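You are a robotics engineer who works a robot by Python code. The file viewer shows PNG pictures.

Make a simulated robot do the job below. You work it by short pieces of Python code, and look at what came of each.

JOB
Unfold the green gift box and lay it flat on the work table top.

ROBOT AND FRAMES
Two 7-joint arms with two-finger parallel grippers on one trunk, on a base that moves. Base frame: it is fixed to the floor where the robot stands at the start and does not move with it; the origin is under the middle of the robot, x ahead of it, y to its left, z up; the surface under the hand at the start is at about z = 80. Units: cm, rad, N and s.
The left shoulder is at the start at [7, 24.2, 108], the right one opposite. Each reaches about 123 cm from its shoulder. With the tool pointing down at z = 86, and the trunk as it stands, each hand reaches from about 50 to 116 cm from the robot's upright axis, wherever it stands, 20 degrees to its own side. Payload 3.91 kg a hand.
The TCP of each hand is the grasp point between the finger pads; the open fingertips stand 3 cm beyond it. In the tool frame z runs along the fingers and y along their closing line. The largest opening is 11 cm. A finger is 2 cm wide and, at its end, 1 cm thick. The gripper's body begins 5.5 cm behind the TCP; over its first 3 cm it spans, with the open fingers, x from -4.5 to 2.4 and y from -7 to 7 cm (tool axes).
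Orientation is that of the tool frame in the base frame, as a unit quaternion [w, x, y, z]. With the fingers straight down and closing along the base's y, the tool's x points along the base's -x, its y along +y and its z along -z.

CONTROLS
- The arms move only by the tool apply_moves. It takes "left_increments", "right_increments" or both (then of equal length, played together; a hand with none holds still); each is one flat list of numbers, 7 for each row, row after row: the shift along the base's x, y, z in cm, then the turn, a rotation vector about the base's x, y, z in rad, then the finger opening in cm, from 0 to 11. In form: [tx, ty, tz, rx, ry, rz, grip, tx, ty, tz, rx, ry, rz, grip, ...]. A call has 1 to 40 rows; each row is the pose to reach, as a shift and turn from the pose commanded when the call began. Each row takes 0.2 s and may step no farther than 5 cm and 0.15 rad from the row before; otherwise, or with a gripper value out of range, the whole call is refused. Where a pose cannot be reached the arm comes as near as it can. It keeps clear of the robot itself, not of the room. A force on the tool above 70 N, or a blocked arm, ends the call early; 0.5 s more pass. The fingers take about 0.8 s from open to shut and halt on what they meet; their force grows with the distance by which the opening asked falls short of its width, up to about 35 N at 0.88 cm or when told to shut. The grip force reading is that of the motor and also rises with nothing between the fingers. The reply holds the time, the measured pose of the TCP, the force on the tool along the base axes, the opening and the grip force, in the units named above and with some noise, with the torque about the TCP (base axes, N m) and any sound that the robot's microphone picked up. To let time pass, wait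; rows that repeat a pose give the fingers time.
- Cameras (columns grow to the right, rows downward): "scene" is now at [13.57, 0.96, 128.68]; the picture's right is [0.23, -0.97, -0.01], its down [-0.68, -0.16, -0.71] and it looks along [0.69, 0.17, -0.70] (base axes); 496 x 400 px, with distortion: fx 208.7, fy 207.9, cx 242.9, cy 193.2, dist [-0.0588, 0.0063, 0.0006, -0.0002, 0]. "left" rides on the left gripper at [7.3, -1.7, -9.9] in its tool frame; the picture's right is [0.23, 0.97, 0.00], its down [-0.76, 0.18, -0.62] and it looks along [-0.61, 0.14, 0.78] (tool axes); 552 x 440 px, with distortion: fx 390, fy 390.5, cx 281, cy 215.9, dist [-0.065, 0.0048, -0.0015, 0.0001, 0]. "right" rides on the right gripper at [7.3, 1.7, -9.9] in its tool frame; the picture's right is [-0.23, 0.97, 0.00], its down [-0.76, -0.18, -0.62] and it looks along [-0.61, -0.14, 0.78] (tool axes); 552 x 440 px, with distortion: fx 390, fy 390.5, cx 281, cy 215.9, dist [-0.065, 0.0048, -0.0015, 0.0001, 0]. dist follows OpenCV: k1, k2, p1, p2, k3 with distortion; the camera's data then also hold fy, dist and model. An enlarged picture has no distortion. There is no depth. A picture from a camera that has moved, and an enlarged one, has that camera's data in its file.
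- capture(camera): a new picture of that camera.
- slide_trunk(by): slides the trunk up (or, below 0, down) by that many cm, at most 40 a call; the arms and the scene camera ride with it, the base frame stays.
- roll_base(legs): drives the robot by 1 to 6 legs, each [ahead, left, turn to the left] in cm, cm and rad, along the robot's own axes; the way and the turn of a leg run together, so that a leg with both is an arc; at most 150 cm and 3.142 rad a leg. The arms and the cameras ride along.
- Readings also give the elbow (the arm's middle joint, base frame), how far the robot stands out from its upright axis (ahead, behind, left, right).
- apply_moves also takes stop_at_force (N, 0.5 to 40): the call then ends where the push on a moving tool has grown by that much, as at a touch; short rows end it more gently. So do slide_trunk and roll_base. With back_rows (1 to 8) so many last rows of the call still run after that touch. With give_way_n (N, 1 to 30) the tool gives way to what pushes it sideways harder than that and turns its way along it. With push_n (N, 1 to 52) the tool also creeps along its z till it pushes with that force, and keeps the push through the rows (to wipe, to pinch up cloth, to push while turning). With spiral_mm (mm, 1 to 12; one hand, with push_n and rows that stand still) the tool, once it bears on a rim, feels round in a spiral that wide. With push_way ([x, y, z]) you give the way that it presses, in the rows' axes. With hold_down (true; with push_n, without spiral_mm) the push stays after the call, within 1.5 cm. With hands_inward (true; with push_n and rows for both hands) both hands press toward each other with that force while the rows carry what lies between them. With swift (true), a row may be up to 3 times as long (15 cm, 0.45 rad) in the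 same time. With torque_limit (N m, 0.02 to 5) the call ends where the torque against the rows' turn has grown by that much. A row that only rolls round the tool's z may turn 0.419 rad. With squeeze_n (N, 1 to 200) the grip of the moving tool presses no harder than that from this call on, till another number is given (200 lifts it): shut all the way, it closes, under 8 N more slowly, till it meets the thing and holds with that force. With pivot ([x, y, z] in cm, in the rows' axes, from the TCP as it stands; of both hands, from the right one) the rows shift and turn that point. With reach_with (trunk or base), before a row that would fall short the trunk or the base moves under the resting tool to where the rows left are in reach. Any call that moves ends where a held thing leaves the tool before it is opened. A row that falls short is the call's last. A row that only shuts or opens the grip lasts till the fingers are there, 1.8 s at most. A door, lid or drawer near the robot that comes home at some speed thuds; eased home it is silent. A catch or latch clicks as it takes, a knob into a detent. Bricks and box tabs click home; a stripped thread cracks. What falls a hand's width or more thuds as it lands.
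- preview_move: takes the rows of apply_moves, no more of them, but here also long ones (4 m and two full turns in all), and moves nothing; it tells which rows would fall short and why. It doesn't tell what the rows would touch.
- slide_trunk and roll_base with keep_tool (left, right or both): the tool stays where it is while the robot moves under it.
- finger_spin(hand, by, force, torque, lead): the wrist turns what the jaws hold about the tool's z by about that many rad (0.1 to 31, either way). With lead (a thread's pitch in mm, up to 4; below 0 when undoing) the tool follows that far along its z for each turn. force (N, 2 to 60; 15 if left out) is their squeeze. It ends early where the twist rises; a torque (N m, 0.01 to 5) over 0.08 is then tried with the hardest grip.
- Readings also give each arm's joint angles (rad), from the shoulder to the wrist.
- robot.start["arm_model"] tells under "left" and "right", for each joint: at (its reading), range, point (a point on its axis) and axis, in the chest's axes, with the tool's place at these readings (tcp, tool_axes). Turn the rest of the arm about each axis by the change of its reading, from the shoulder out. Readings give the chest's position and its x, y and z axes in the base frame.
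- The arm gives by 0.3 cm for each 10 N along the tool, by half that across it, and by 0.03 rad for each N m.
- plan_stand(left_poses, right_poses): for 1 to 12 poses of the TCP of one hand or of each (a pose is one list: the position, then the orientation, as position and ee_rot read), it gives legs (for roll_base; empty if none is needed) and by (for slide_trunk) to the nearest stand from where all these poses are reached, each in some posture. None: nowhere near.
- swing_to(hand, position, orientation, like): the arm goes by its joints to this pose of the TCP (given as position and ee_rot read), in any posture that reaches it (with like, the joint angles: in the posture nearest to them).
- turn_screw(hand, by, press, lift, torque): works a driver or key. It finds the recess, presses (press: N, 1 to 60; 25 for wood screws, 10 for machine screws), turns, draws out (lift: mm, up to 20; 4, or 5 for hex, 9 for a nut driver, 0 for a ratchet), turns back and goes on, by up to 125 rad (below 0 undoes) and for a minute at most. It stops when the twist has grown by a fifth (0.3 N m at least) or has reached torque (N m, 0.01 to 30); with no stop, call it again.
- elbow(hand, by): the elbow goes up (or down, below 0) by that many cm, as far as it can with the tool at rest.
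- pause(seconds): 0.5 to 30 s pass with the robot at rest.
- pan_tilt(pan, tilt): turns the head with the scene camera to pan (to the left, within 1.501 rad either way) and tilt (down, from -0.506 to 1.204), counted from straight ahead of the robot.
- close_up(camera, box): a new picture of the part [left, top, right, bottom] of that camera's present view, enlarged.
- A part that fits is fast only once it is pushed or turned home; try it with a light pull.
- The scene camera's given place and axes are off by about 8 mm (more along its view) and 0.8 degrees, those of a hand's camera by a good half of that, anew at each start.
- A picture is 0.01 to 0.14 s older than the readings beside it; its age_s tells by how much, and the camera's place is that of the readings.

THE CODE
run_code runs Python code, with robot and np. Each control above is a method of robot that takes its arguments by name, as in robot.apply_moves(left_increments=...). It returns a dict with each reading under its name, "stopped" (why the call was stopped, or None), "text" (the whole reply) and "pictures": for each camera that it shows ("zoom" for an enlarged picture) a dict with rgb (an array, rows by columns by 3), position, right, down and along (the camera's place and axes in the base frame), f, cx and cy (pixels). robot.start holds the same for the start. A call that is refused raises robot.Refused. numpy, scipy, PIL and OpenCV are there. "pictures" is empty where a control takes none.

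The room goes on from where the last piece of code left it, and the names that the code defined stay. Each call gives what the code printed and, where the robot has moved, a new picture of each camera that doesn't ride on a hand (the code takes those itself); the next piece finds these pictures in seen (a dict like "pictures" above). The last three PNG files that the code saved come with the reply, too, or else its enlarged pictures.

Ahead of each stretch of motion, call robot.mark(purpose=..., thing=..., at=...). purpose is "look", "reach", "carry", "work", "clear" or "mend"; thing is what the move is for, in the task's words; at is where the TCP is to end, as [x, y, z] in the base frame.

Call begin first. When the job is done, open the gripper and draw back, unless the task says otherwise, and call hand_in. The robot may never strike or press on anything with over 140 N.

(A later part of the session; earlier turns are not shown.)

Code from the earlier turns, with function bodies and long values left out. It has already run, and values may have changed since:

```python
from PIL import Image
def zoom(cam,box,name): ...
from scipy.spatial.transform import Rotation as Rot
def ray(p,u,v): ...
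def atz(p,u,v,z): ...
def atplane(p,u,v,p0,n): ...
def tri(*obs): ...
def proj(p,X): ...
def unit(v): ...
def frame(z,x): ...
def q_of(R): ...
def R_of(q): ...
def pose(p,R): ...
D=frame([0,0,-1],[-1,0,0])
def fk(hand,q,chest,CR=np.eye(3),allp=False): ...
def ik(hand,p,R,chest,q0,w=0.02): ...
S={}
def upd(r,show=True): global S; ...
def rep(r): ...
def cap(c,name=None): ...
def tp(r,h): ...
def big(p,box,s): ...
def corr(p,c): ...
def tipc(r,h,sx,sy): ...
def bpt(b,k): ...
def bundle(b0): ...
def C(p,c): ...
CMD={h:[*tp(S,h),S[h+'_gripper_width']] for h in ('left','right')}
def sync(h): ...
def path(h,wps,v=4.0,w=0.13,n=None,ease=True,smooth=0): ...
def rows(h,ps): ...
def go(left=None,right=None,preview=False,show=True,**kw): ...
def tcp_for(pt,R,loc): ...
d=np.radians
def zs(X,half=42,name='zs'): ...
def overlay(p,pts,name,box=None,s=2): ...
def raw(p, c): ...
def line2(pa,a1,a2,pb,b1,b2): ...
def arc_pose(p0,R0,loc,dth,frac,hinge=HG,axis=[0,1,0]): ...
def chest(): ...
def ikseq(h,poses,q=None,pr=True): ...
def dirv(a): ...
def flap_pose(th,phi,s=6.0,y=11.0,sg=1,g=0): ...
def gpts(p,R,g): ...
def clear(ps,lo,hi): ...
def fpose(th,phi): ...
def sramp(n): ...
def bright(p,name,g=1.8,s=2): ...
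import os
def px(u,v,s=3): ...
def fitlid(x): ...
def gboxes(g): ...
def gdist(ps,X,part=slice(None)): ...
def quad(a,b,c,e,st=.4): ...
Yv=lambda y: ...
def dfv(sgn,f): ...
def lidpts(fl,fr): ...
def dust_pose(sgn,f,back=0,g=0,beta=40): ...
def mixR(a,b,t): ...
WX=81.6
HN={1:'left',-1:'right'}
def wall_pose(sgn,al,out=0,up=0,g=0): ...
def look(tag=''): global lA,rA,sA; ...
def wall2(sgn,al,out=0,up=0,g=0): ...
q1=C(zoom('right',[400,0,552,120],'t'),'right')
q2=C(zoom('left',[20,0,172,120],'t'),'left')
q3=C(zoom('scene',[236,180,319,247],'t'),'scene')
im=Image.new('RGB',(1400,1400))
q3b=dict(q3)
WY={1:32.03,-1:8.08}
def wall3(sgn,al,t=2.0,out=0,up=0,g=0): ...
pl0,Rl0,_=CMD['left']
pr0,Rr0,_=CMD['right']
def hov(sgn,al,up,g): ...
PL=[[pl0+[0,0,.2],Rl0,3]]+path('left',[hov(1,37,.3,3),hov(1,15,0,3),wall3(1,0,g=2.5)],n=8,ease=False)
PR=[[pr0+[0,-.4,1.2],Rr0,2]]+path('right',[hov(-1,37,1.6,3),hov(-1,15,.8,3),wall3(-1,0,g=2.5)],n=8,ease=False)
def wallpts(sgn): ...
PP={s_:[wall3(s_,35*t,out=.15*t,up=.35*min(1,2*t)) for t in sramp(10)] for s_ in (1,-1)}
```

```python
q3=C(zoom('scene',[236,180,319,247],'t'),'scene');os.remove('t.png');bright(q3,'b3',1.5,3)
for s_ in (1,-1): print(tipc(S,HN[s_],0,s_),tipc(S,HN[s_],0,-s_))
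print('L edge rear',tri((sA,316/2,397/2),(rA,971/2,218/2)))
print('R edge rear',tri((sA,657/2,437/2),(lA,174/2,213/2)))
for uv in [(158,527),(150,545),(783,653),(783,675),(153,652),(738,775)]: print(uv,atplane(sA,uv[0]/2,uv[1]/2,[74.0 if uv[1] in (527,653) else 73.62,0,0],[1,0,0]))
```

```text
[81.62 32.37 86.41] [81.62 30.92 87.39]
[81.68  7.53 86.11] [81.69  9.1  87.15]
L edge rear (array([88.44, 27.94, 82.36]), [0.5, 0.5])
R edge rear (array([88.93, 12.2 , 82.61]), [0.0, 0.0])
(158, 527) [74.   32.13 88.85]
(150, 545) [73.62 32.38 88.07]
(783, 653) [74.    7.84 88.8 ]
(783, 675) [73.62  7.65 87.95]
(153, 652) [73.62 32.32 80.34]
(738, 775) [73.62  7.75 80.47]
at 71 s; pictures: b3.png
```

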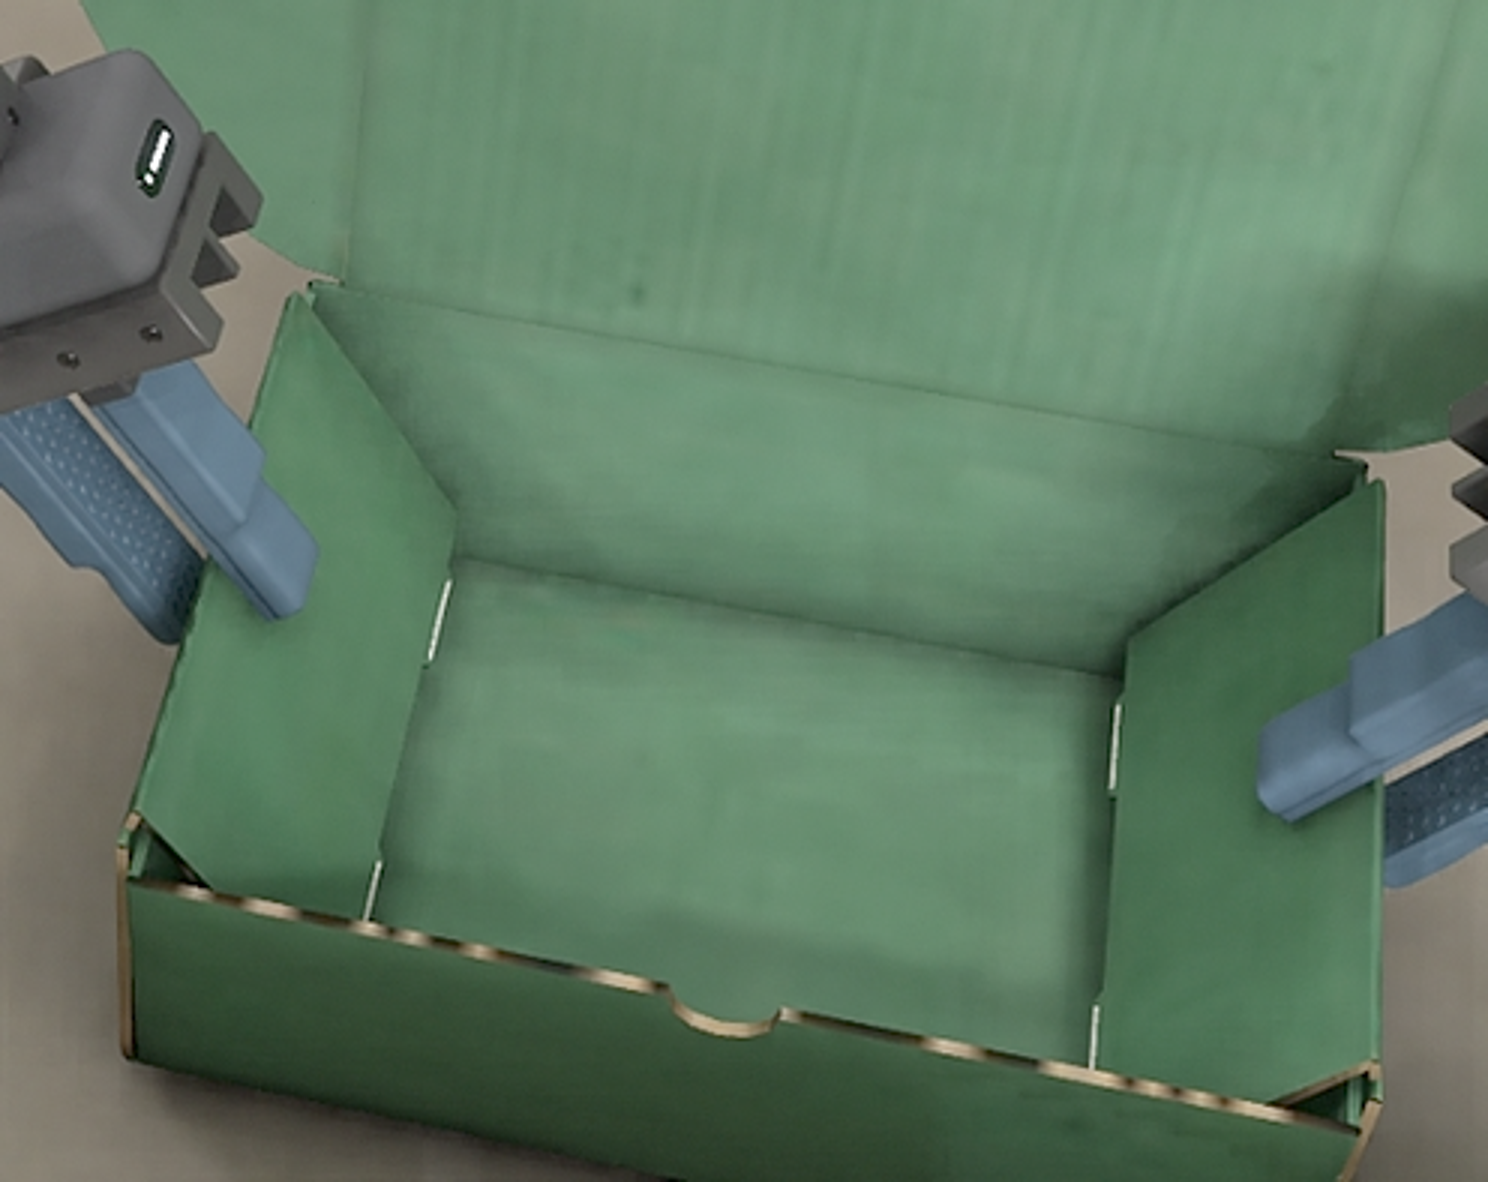

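```python
BH={1:np.array([81.6,32.24,80.15]),-1:np.array([81.6,7.67,80.15])}
def wrot(sgn,de): return Rot.from_rotvec([-sgn*d(de),0,0])
def wallL(sgn,de,al,hE,g=0):
    psi=np.degrees(np.arctan2(7.35*np.sin(d(de))+.68,8.4-7.35*np.cos(d(de))));ar=al-de
    dz=8.5-hE
    w=.45*np.cos(d(ar))+dz*np.sin(d(ar)) if ar>=psi else (.45*np.cos(d(psi))+dz*np.sin(d(psi)))/np.cos(d(psi-ar))
    R=wrot(sgn,al)*D
    return [BH[sgn]+wrot(sgn,de).apply([0,sgn*.13,hE])-R.apply([0,sgn*w/2,3]),R,g],w
sched=[(.5,37),(1.5,42),(3,47),(6,53),(10,58),(15,60),(20,60),(26,60),(32,60),(38,60),(44,60),(49,60),(52,60)]
PP={s_:[wallL(s_,de,al,6.05)[0] for de,al in sched] for s_ in (1,-1)}
print([round(wallL(1,de,al,6.05)[1],2) for de,al in sched],PP[1][0][0],PP[-1][0][0],PP[1][-1][0],gpts(*PP[1][-1])[:,2].min())
robot.mark(purpose="work",thing="tilt both side walls outward",at=list(PP[1][-1][0]))
go(PP[1][:7],PP[-1][:7],squeeze_n=7)
look()
```

```text
[np.float64(1.82), np.float64(1.93), np.float64(2.05), np.float64(2.24), np.float64(2.38), np.float64(2.52), np.float64(2.66), np.float64(2.83), np.float64(3.0), np.float64(3.19), np.float64(3.4), np.float64(3.59), np.float64(3.71)] [81.6  33.5  89.14] [81.6   6.41 89.14] [81.6  38.76 86.88] 83.5686418083197
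t 72.5 stopped None
left [81.7  36.45 88.98] z [ 0.01 -0.87 -0.49] F [-1.2, -0.3, 13.3] T [-0.41, 0.06, -0.06] w 1.91 gf 5.6 q [ 0.61  0.98 -0.97  1.92  1.97 -0.85  0.4 ] el [ 45.3   87.24 102.73]
right [81.54  3.9  88.75] z [ 0.01  0.87 -0.49] F [1.1, 6.2, 14.5] T [0.51, 0.05, 0.04] w 2.3 gf 8.4 q [ 0.93  1.03 -1.37  1.94 -1.01  0.67 -2.81] el [ 50.27 -48.66 109.94]
at 75 s; pictures: scene, lA.png, rA.png, zs.png
```

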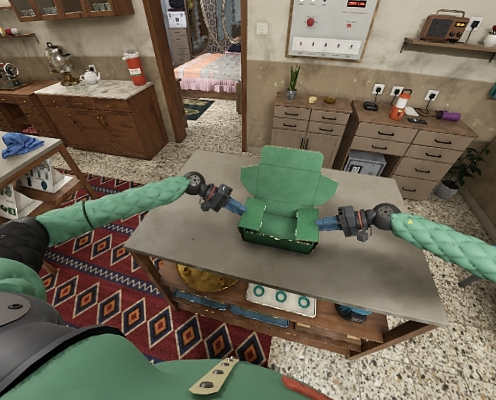

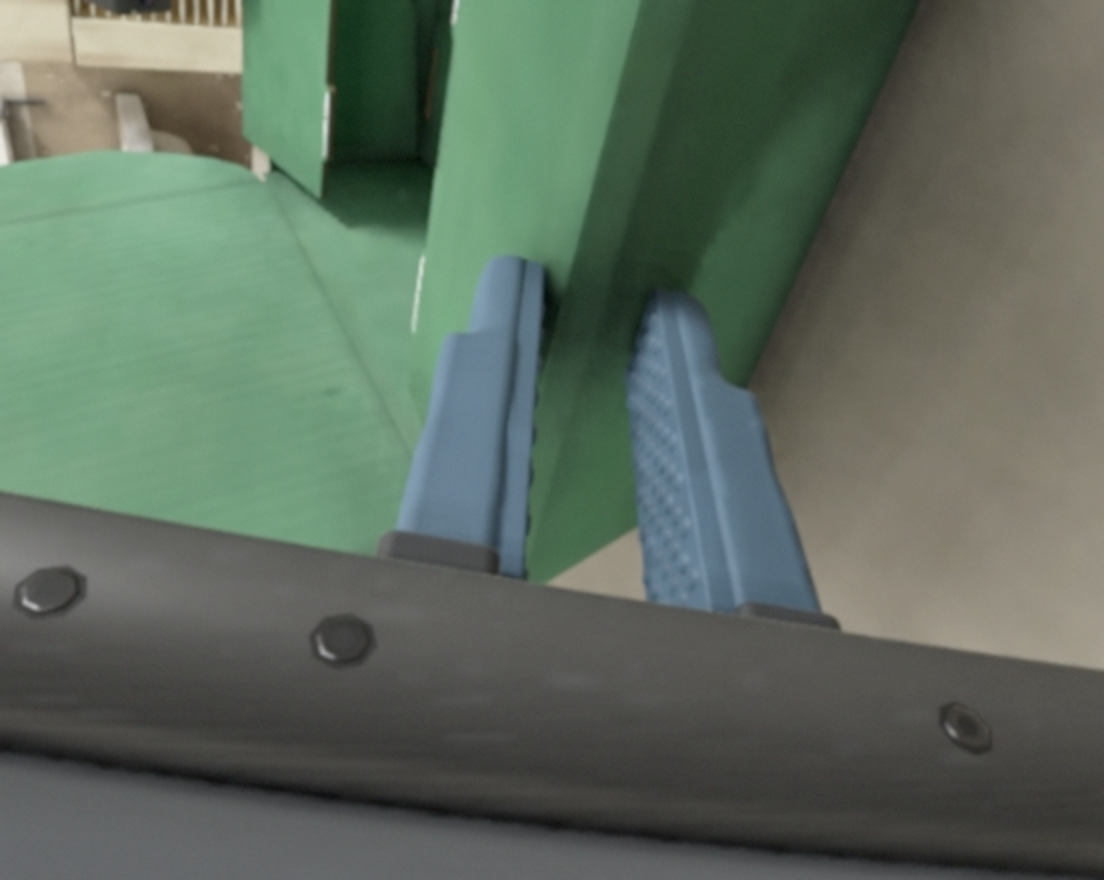

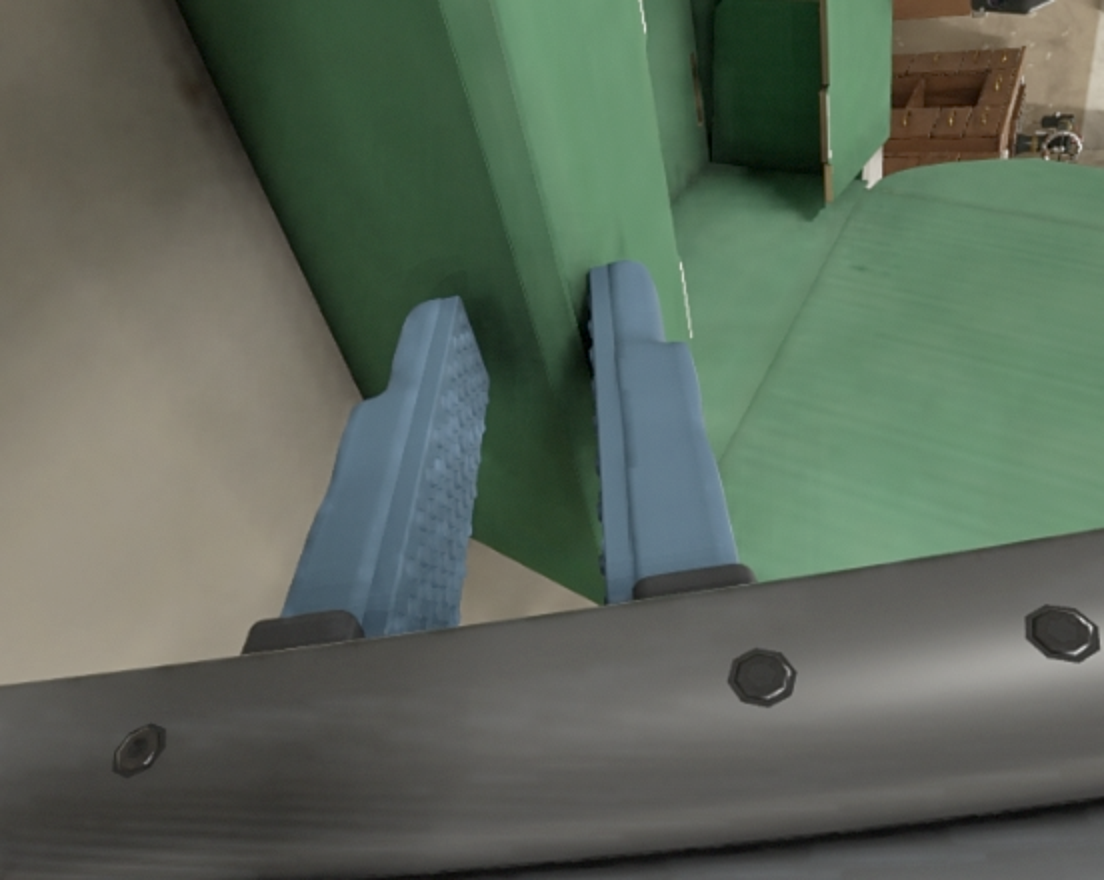

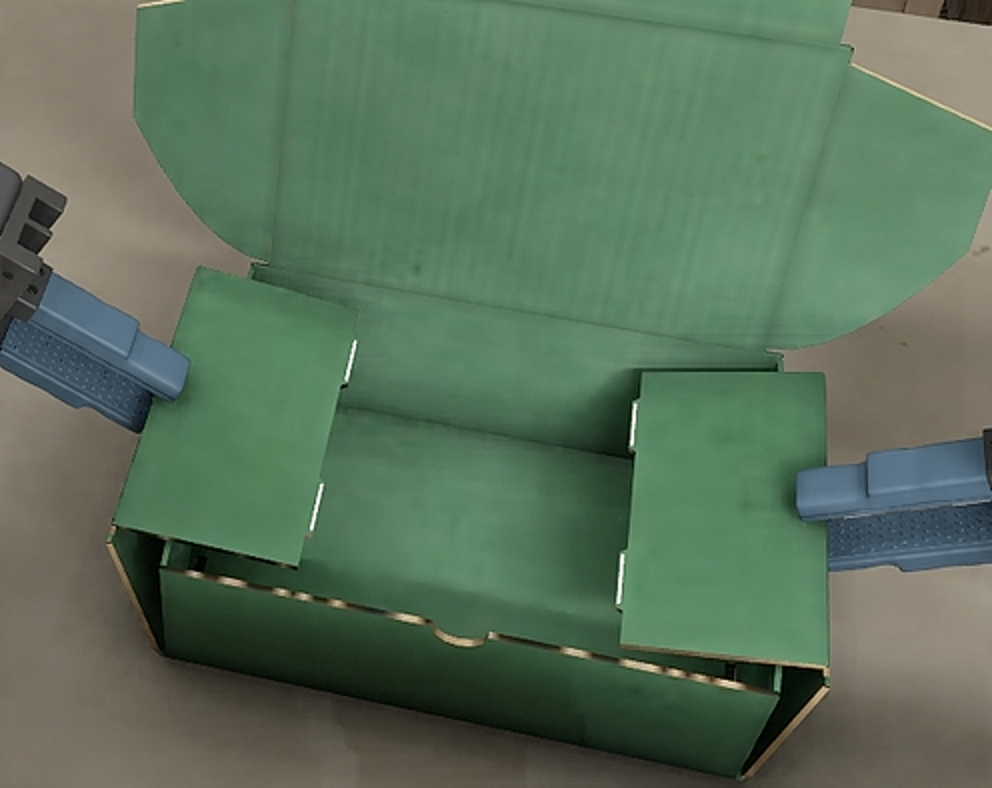

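```python
def onx(p,uv,x,s=2): return atplane(p,*px(*uv,s),[x,0,0],[1,0,0])
for nm,uv,x in [('Lbase',(163,656),73.62),('Ltop',(110,543),73.62),('Lridge',(114,526),74.05),('Ledge',(299,565),74.05),('Rbase',(742,778),73.62),('Rtop',(828,686),73.62),('Rridge',(827,667),74.05),('Redge',(621,645),74.05)]: print(nm,onx(sA,uv,x))
for s_ in (1,-1): print(tipc(S,HN[s_],0,s_),tipc(S,HN[s_],0,-s_))
q1=C(zoom('right',[310,0,470,128],'t'),'right');bright(q1,'b1',2.0)
q2=C(zoom('left',[100,0,260,128],'t'),'left');bright(q2,'b2',2.0);os.remove('t.png')
```

```text
Lbase [73.62 31.98 80.  ]
Ltop [73.62 34.19 87.47]
Lridge [74.05 34.12 88.07]
Ledge [74.05 26.45 87.96]
Rbase [73.62  7.53 80.13]
Rtop [73.62  5.93 87.66]
Rridge [74.05  6.11 88.24]
Redge [74.05 13.59 86.98]
[81.72 34.3  86.68] [81.71 33.37 88.35]
[81.56  5.96 86.29] [81.55  7.08 88.3 ]
at 78 s; pictures: b1.png, b2.png
```

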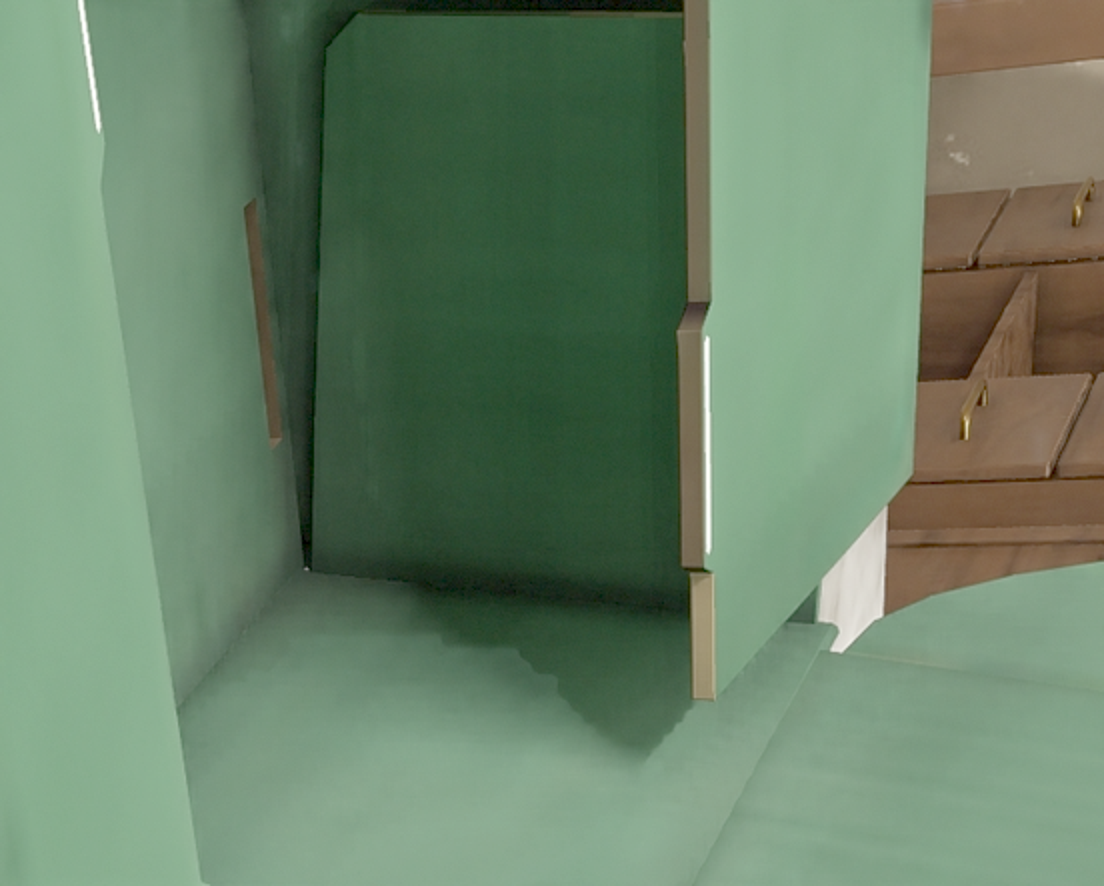

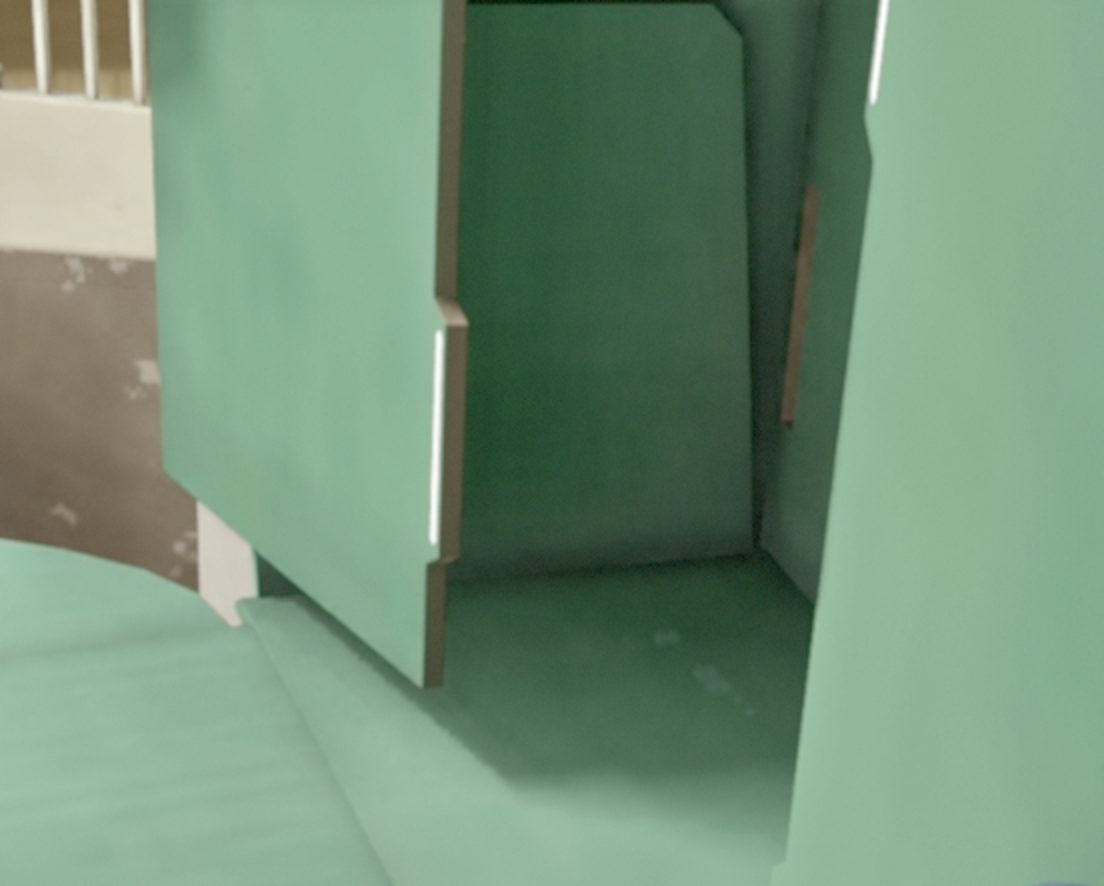

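```python
BH={1:np.array([81.6,32.04,80.15]),-1:np.array([81.6,7.57,80.15])}
def wallL2(sgn,de,s,al=60,g=0):
    rd=8.15*np.array([np.sin(d(de)),np.cos(d(de))])+.15*np.array([-np.cos(d(de)),np.sin(d(de))])
    v=unit(np.array([-.3,7.85])-rd);T=rd+s*v+.14*np.array([v[1],-v[0]])
    nw=np.array([np.cos(d(de)),-np.sin(d(de))]);yt=np.array([np.cos(d(al)),-np.sin(d(al))])
    w=(.14-T@nw)/(yt@nw);c=T+w/2*yt
    R=wrot(sgn,al)*D
    return [BH[sgn]+[0,sgn*c[0],c[1]]-R.apply([0,0,3]),R,g],w,T
print(wallL2(1,16.5,.7),wallL2(-1,12,1.0))
st0={1:(16.5,.7),-1:(12,1.0)}
PP={}
for s_ in (1,-1):
    off=np.array(S[HN[s_]+'_position'])-wallL2(s_,*st0[s_])[0][0];print('off',off)
    PP[s_]=[]
    for t in sramp(9):
        p=wallL2(s_,st0[s_][0]+(50-st0[s_][0])*t,st0[s_][1]+(1.4-st0[s_][1])*t)[0];p[0]=p[0]+off*[0,1,1]*(1-t);PP[s_].append(p)
print(PP[1][-1][0],PP[-1][-1][0])
go(PP[1],PP[-1],preview=True)
robot.mark(purpose="work",thing="tilt both side walls outward",at=list(PP[1][-1][0]))
go(PP[1],PP[-1])
look()
```

```text
([array([81.6 , 36.45, 89.05]), Rotation.from_matrix(array([[-1.  ,  0.  ,  0.  ],
                            [ 0.  ,  0.5 , -0.87],
                            [-0.  , -0.87, -0.5 ]])), 0], np.float64(1.3796332801539908), array([1.47, 8.  ])) ([array([81.6 ,  3.95, 88.88]), Rotation.from_matrix(array([[-1.  ,  0.  ,  0.  ],
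                            [ 0.  ,  0.5 ,  0.87],
                            [ 0.  ,  0.87, -0.5 ]])), 0], np.float64(1.9248198237859515), array([0.54, 8.06]))
off [ 0.1  -0.   -0.07]
off [-0.06 -0.05 -0.13]
[81.6  39.93 86.94] [81.6  -0.32 86.94]
9 rows every row is in reach
t 81.2 stopped stopped in row 3 (left hand): the held thing left the tool; the commanded pose is now the measured one
left [81.66 36.59 89.2 ] z [ 0.01 -0.87 -0.5 ] F [-1.0, 2.1, 0.9] T [0.01, 0.02, 0.0] w 1.45 gf 4.0 q [ 0.62  0.99 -0.97  1.93  1.97 -0.85  0.41] el [ 44.95  87.66 102.9 ]
right [81.65  3.48 88.99] z [ 0.01  0.87 -0.49] F [0.3, -0.8, 2.2] T [0.02, -0.01, 0.0] w 2.01 gf 9.1 q [ 0.93  1.03 -1.37  1.95 -1.01  0.67 -2.8 ] el [ 49.81 -48.82 110.33]
at 81 s; pictures: scene, lA.png, rA.png, zs.png
```

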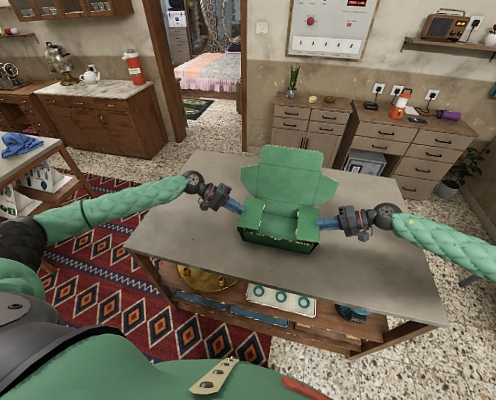

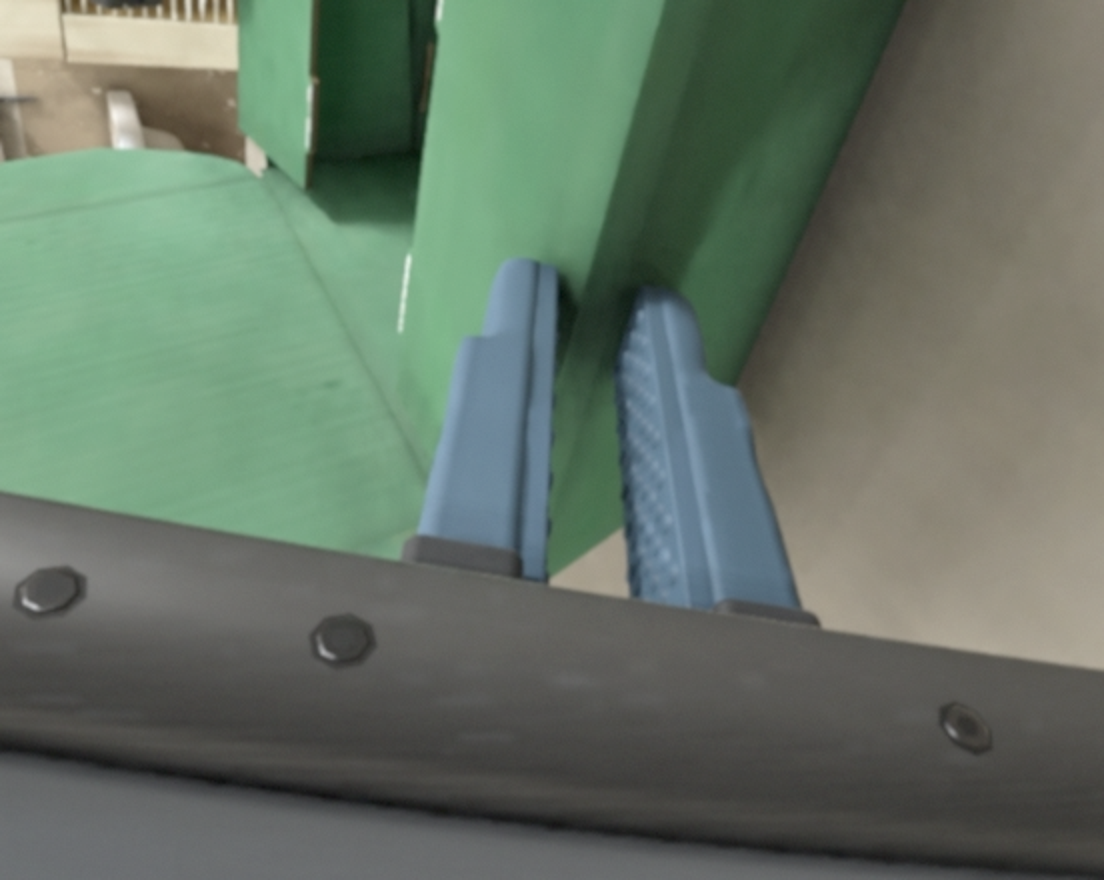

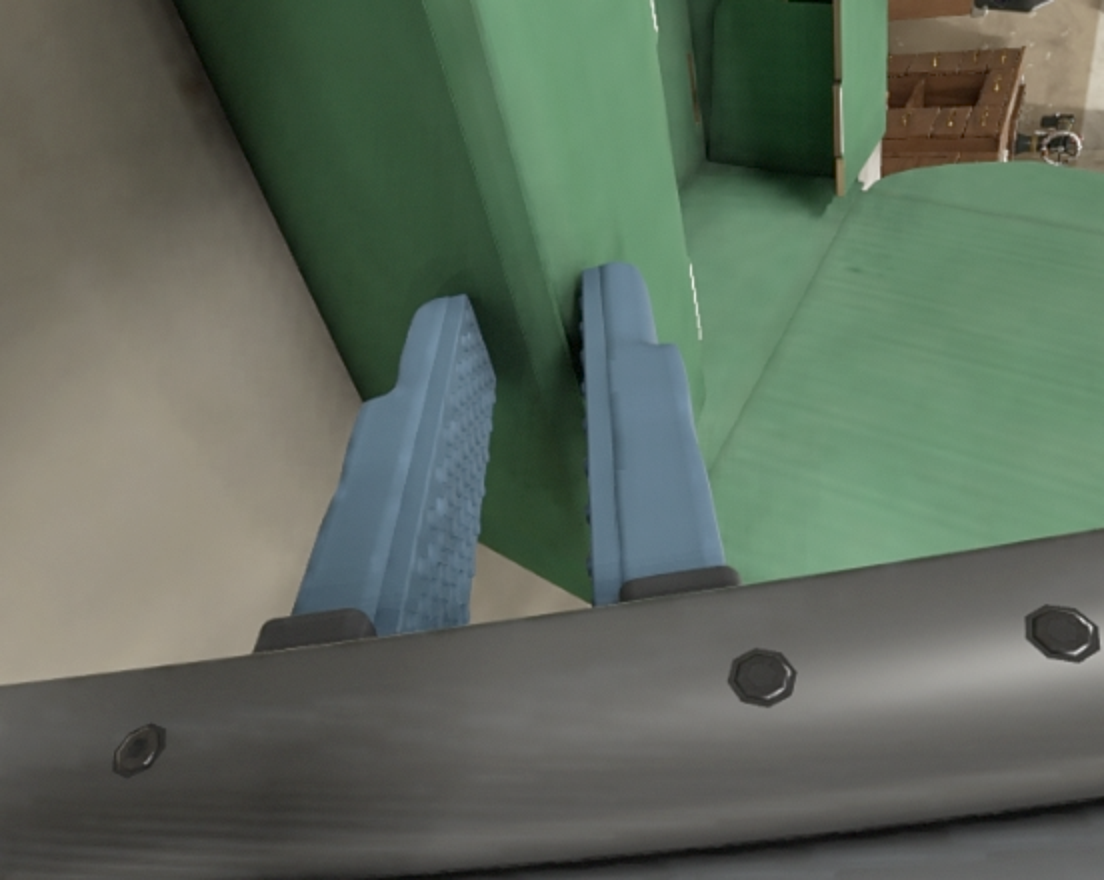

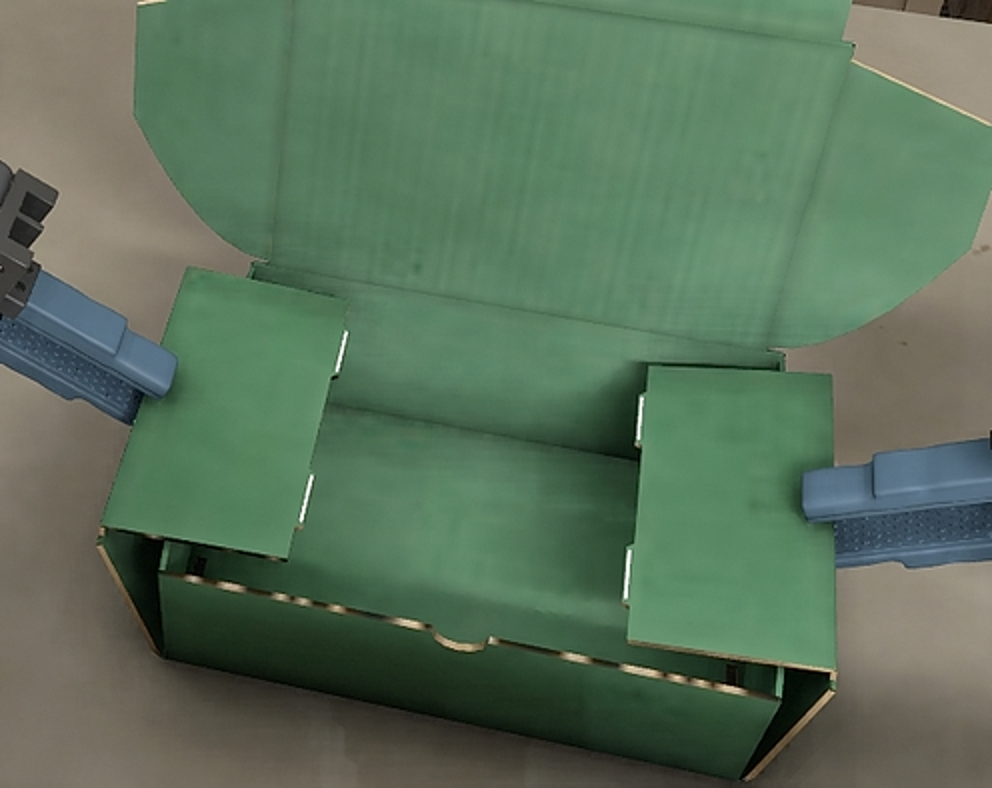

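```python
cur={}
for s_,(uvb,uvr) in {1:((163,657),(105,528)),-1:((745,780),(834,673))}.items():
    b=onx(sA,uvb,73.62);r_=onx(sA,uvr,74.05);T=tipc(S,HN[s_],0,-s_)
    de=np.degrees(np.arctan2(s_*(r_[1]-b[1]),r_[2]-b[2]))+1;s=abs(T[1]-r_[1])
    print(b,r_,T,de,s,wallL2(s_,de,s)[2]);cur[s_]=(de,s,T)
PP={}
for s_,w in ((1,1.9),(-1,2.4)):
    de,s,T=cur[s_];R=wrot(s_,60)*D;T0=wallL2(s_,de,s)[2]
    PP[s_]=[]
    for t in np.r_[0,sramp(9)]:
        Tt=wallL2(s_,de+(51-de)*t,s+.15*t)[2]-T0
        PP[s_].append([T+[0,s_*Tt[0],Tt[1]-.12]-R.apply([0,-s_*w/2,3]),R,w])
print(PP[1][-1][0],PP[-1][-1][0])
go(PP[1],PP[-1])
look()
```

```text
[73.62 31.9  80.08] [74.05 34.4  87.96] [81.68 33.63 88.34] 18.604312183060745 0.7689569084720489 [1.69 7.93]
[73.62  7.4  80.16] [74.05  5.8  88.07] [81.66  6.59 88.41] 12.425674751949666 0.7918104681446971 [0.81 8.07]
[81.68 40.44 86.68] [81.66 -1.22 86.4 ]
t 83.7 stopped None
left [81.67 40.78 86.8 ] z [-0.   -0.87 -0.5 ] F [-0.8, 5.1, 7.1] T [-0.2, 0.01, -0.04] w 2.01 gf 1.9 q [ 0.56  1.01 -0.93  1.88  2.04 -0.9   0.3 ] el [ 42.76  88.8  102.97]
right [81.64 -1.38 86.72] z [-0.    0.87 -0.5 ] F [-3.1, -7.6, 9.4] T [0.31, 0.02, 0.09] w 2.42 gf 2.6 q [ 0.87  1.08 -1.33  1.9  -0.95  0.73 -2.92] el [ 47.58 -50.13 110.16]
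at 84 s; pictures: scene, lA.png, rA.png, zs.png
```

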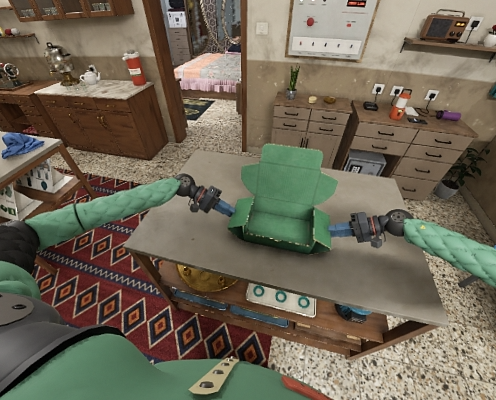

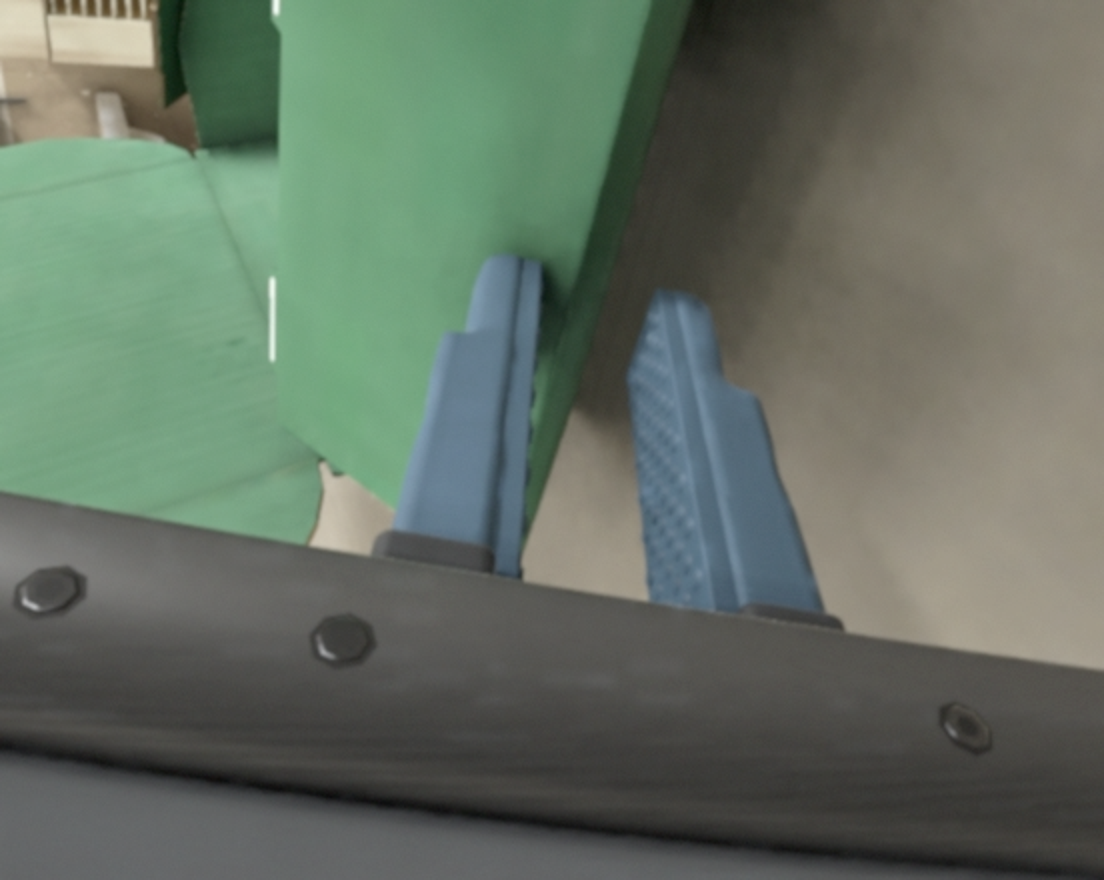

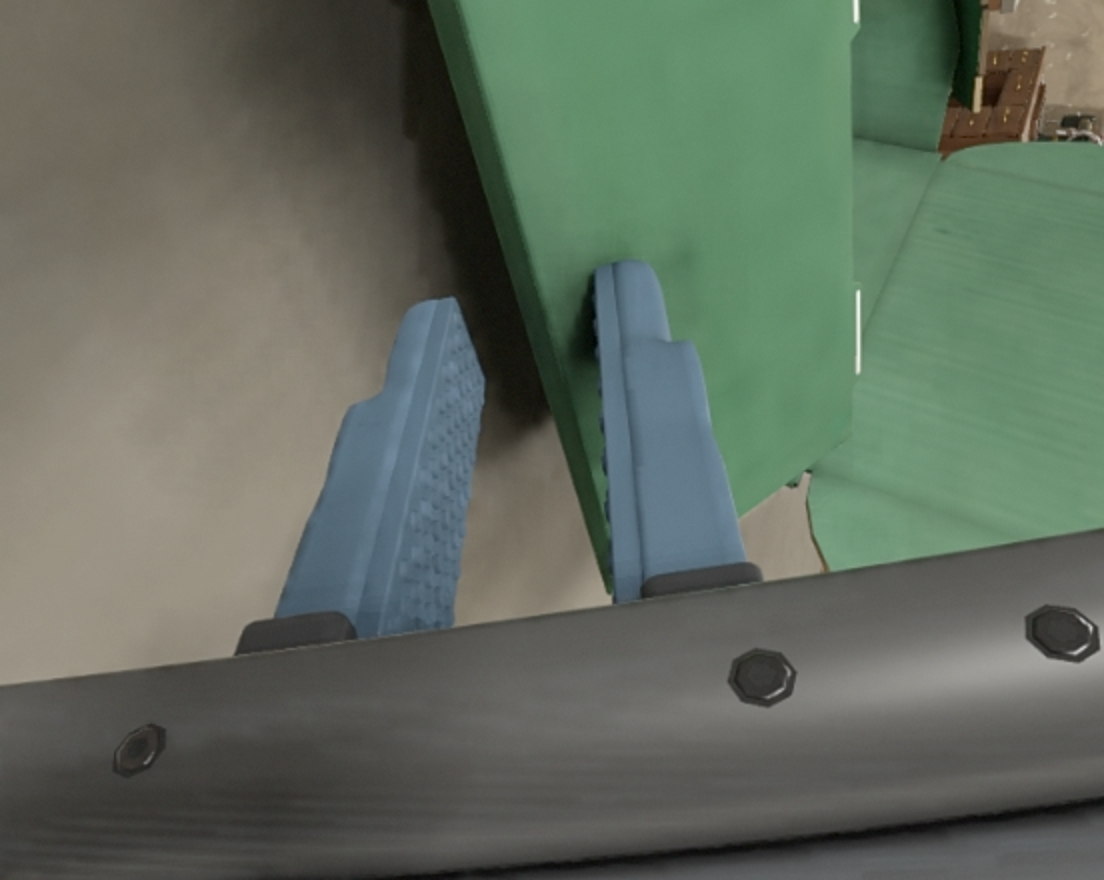

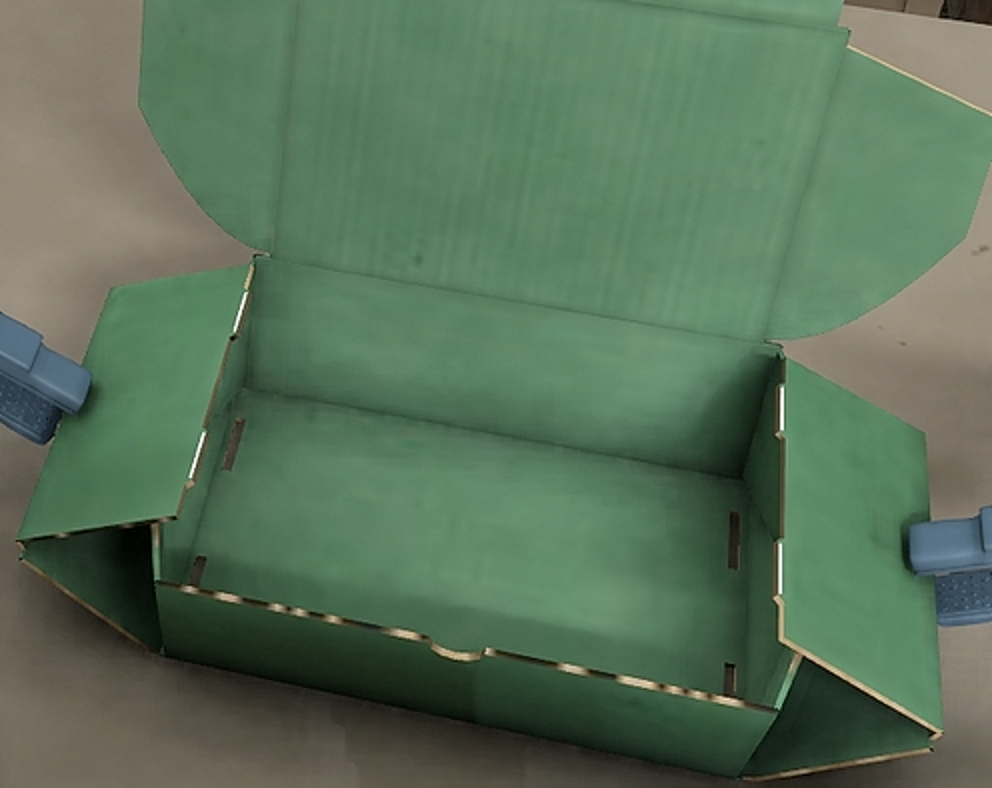

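```python
for nm,uv,x in [('Lbase',(160,653),73.62),('Lridge',(20,541),74.05),('Ledge',(176,517),74.05),('Rbase',(742,779),73.62),('Rridge',(941,735),74.05),('Redge',(781,639),74.05)]: print(nm,onx(sA,uv,x))
def hook(sgn,y,z,tau,w,x=81.6):
    R=wrot(sgn,-tau)*D
    return [np.array([x,y,z])-R.apply([0,-sgn*w/2,3]),R,w]
PP={}
for s_ in (1,-1):
    p,R,g=CMD[HN[s_]]
    PP[s_]=path(HN[s_],[(p+[0,s_*.5,2.5],wrot(s_,52)*D,3),hook(s_,19.8+s_*13,92.5,-20,5),hook(s_,19.8+s_*9,91.5,10,6)],n=12,smooth=1)
robot.mark(purpose="reach",thing="the inner side panels' free edges",at=list(PP[1][-1][0]))
r=go(PP[1],PP[-1],preview=True)
if 'every row' in r['text']:
    go(PP[1],PP[-1]);look()
```

```text
Lbase [73.62 32.06 80.21]
Lridge [74.05 38.2  85.73]
Ledge [74.05 31.45 89.52]
Rbase [73.62  7.46 80.06]
Rridge [74.05  1.12 85.36]
Redge [74.05  8.01 89.42]
12 rows every row is in reach
t 87.1 stopped None
left [81.76 31.33 94.9 ] z [-0.    0.18 -0.98] F [0.2, 0.8, -0.1] T [0.02, -0.01, 0.0] w 6.02 gf 0.1 q [ 1.19  0.7  -1.41  2.04  1.23 -1.78  1.31] el [ 65.09  76.33 112.13]
right [81.64  8.61 94.8 ] z [ 0.   -0.18 -0.98] F [0.3, 0.2, 0.0] T [0.01, -0.01, -0.01] w 5.89 gf 0.0 q [ 1.45  0.67 -1.72  2.03 -1.79  1.61 -1.74] el [ 69.32 -34.75 122.  ]
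at 87 s; pictures: scene, lA.png, rA.png, zs.png
```

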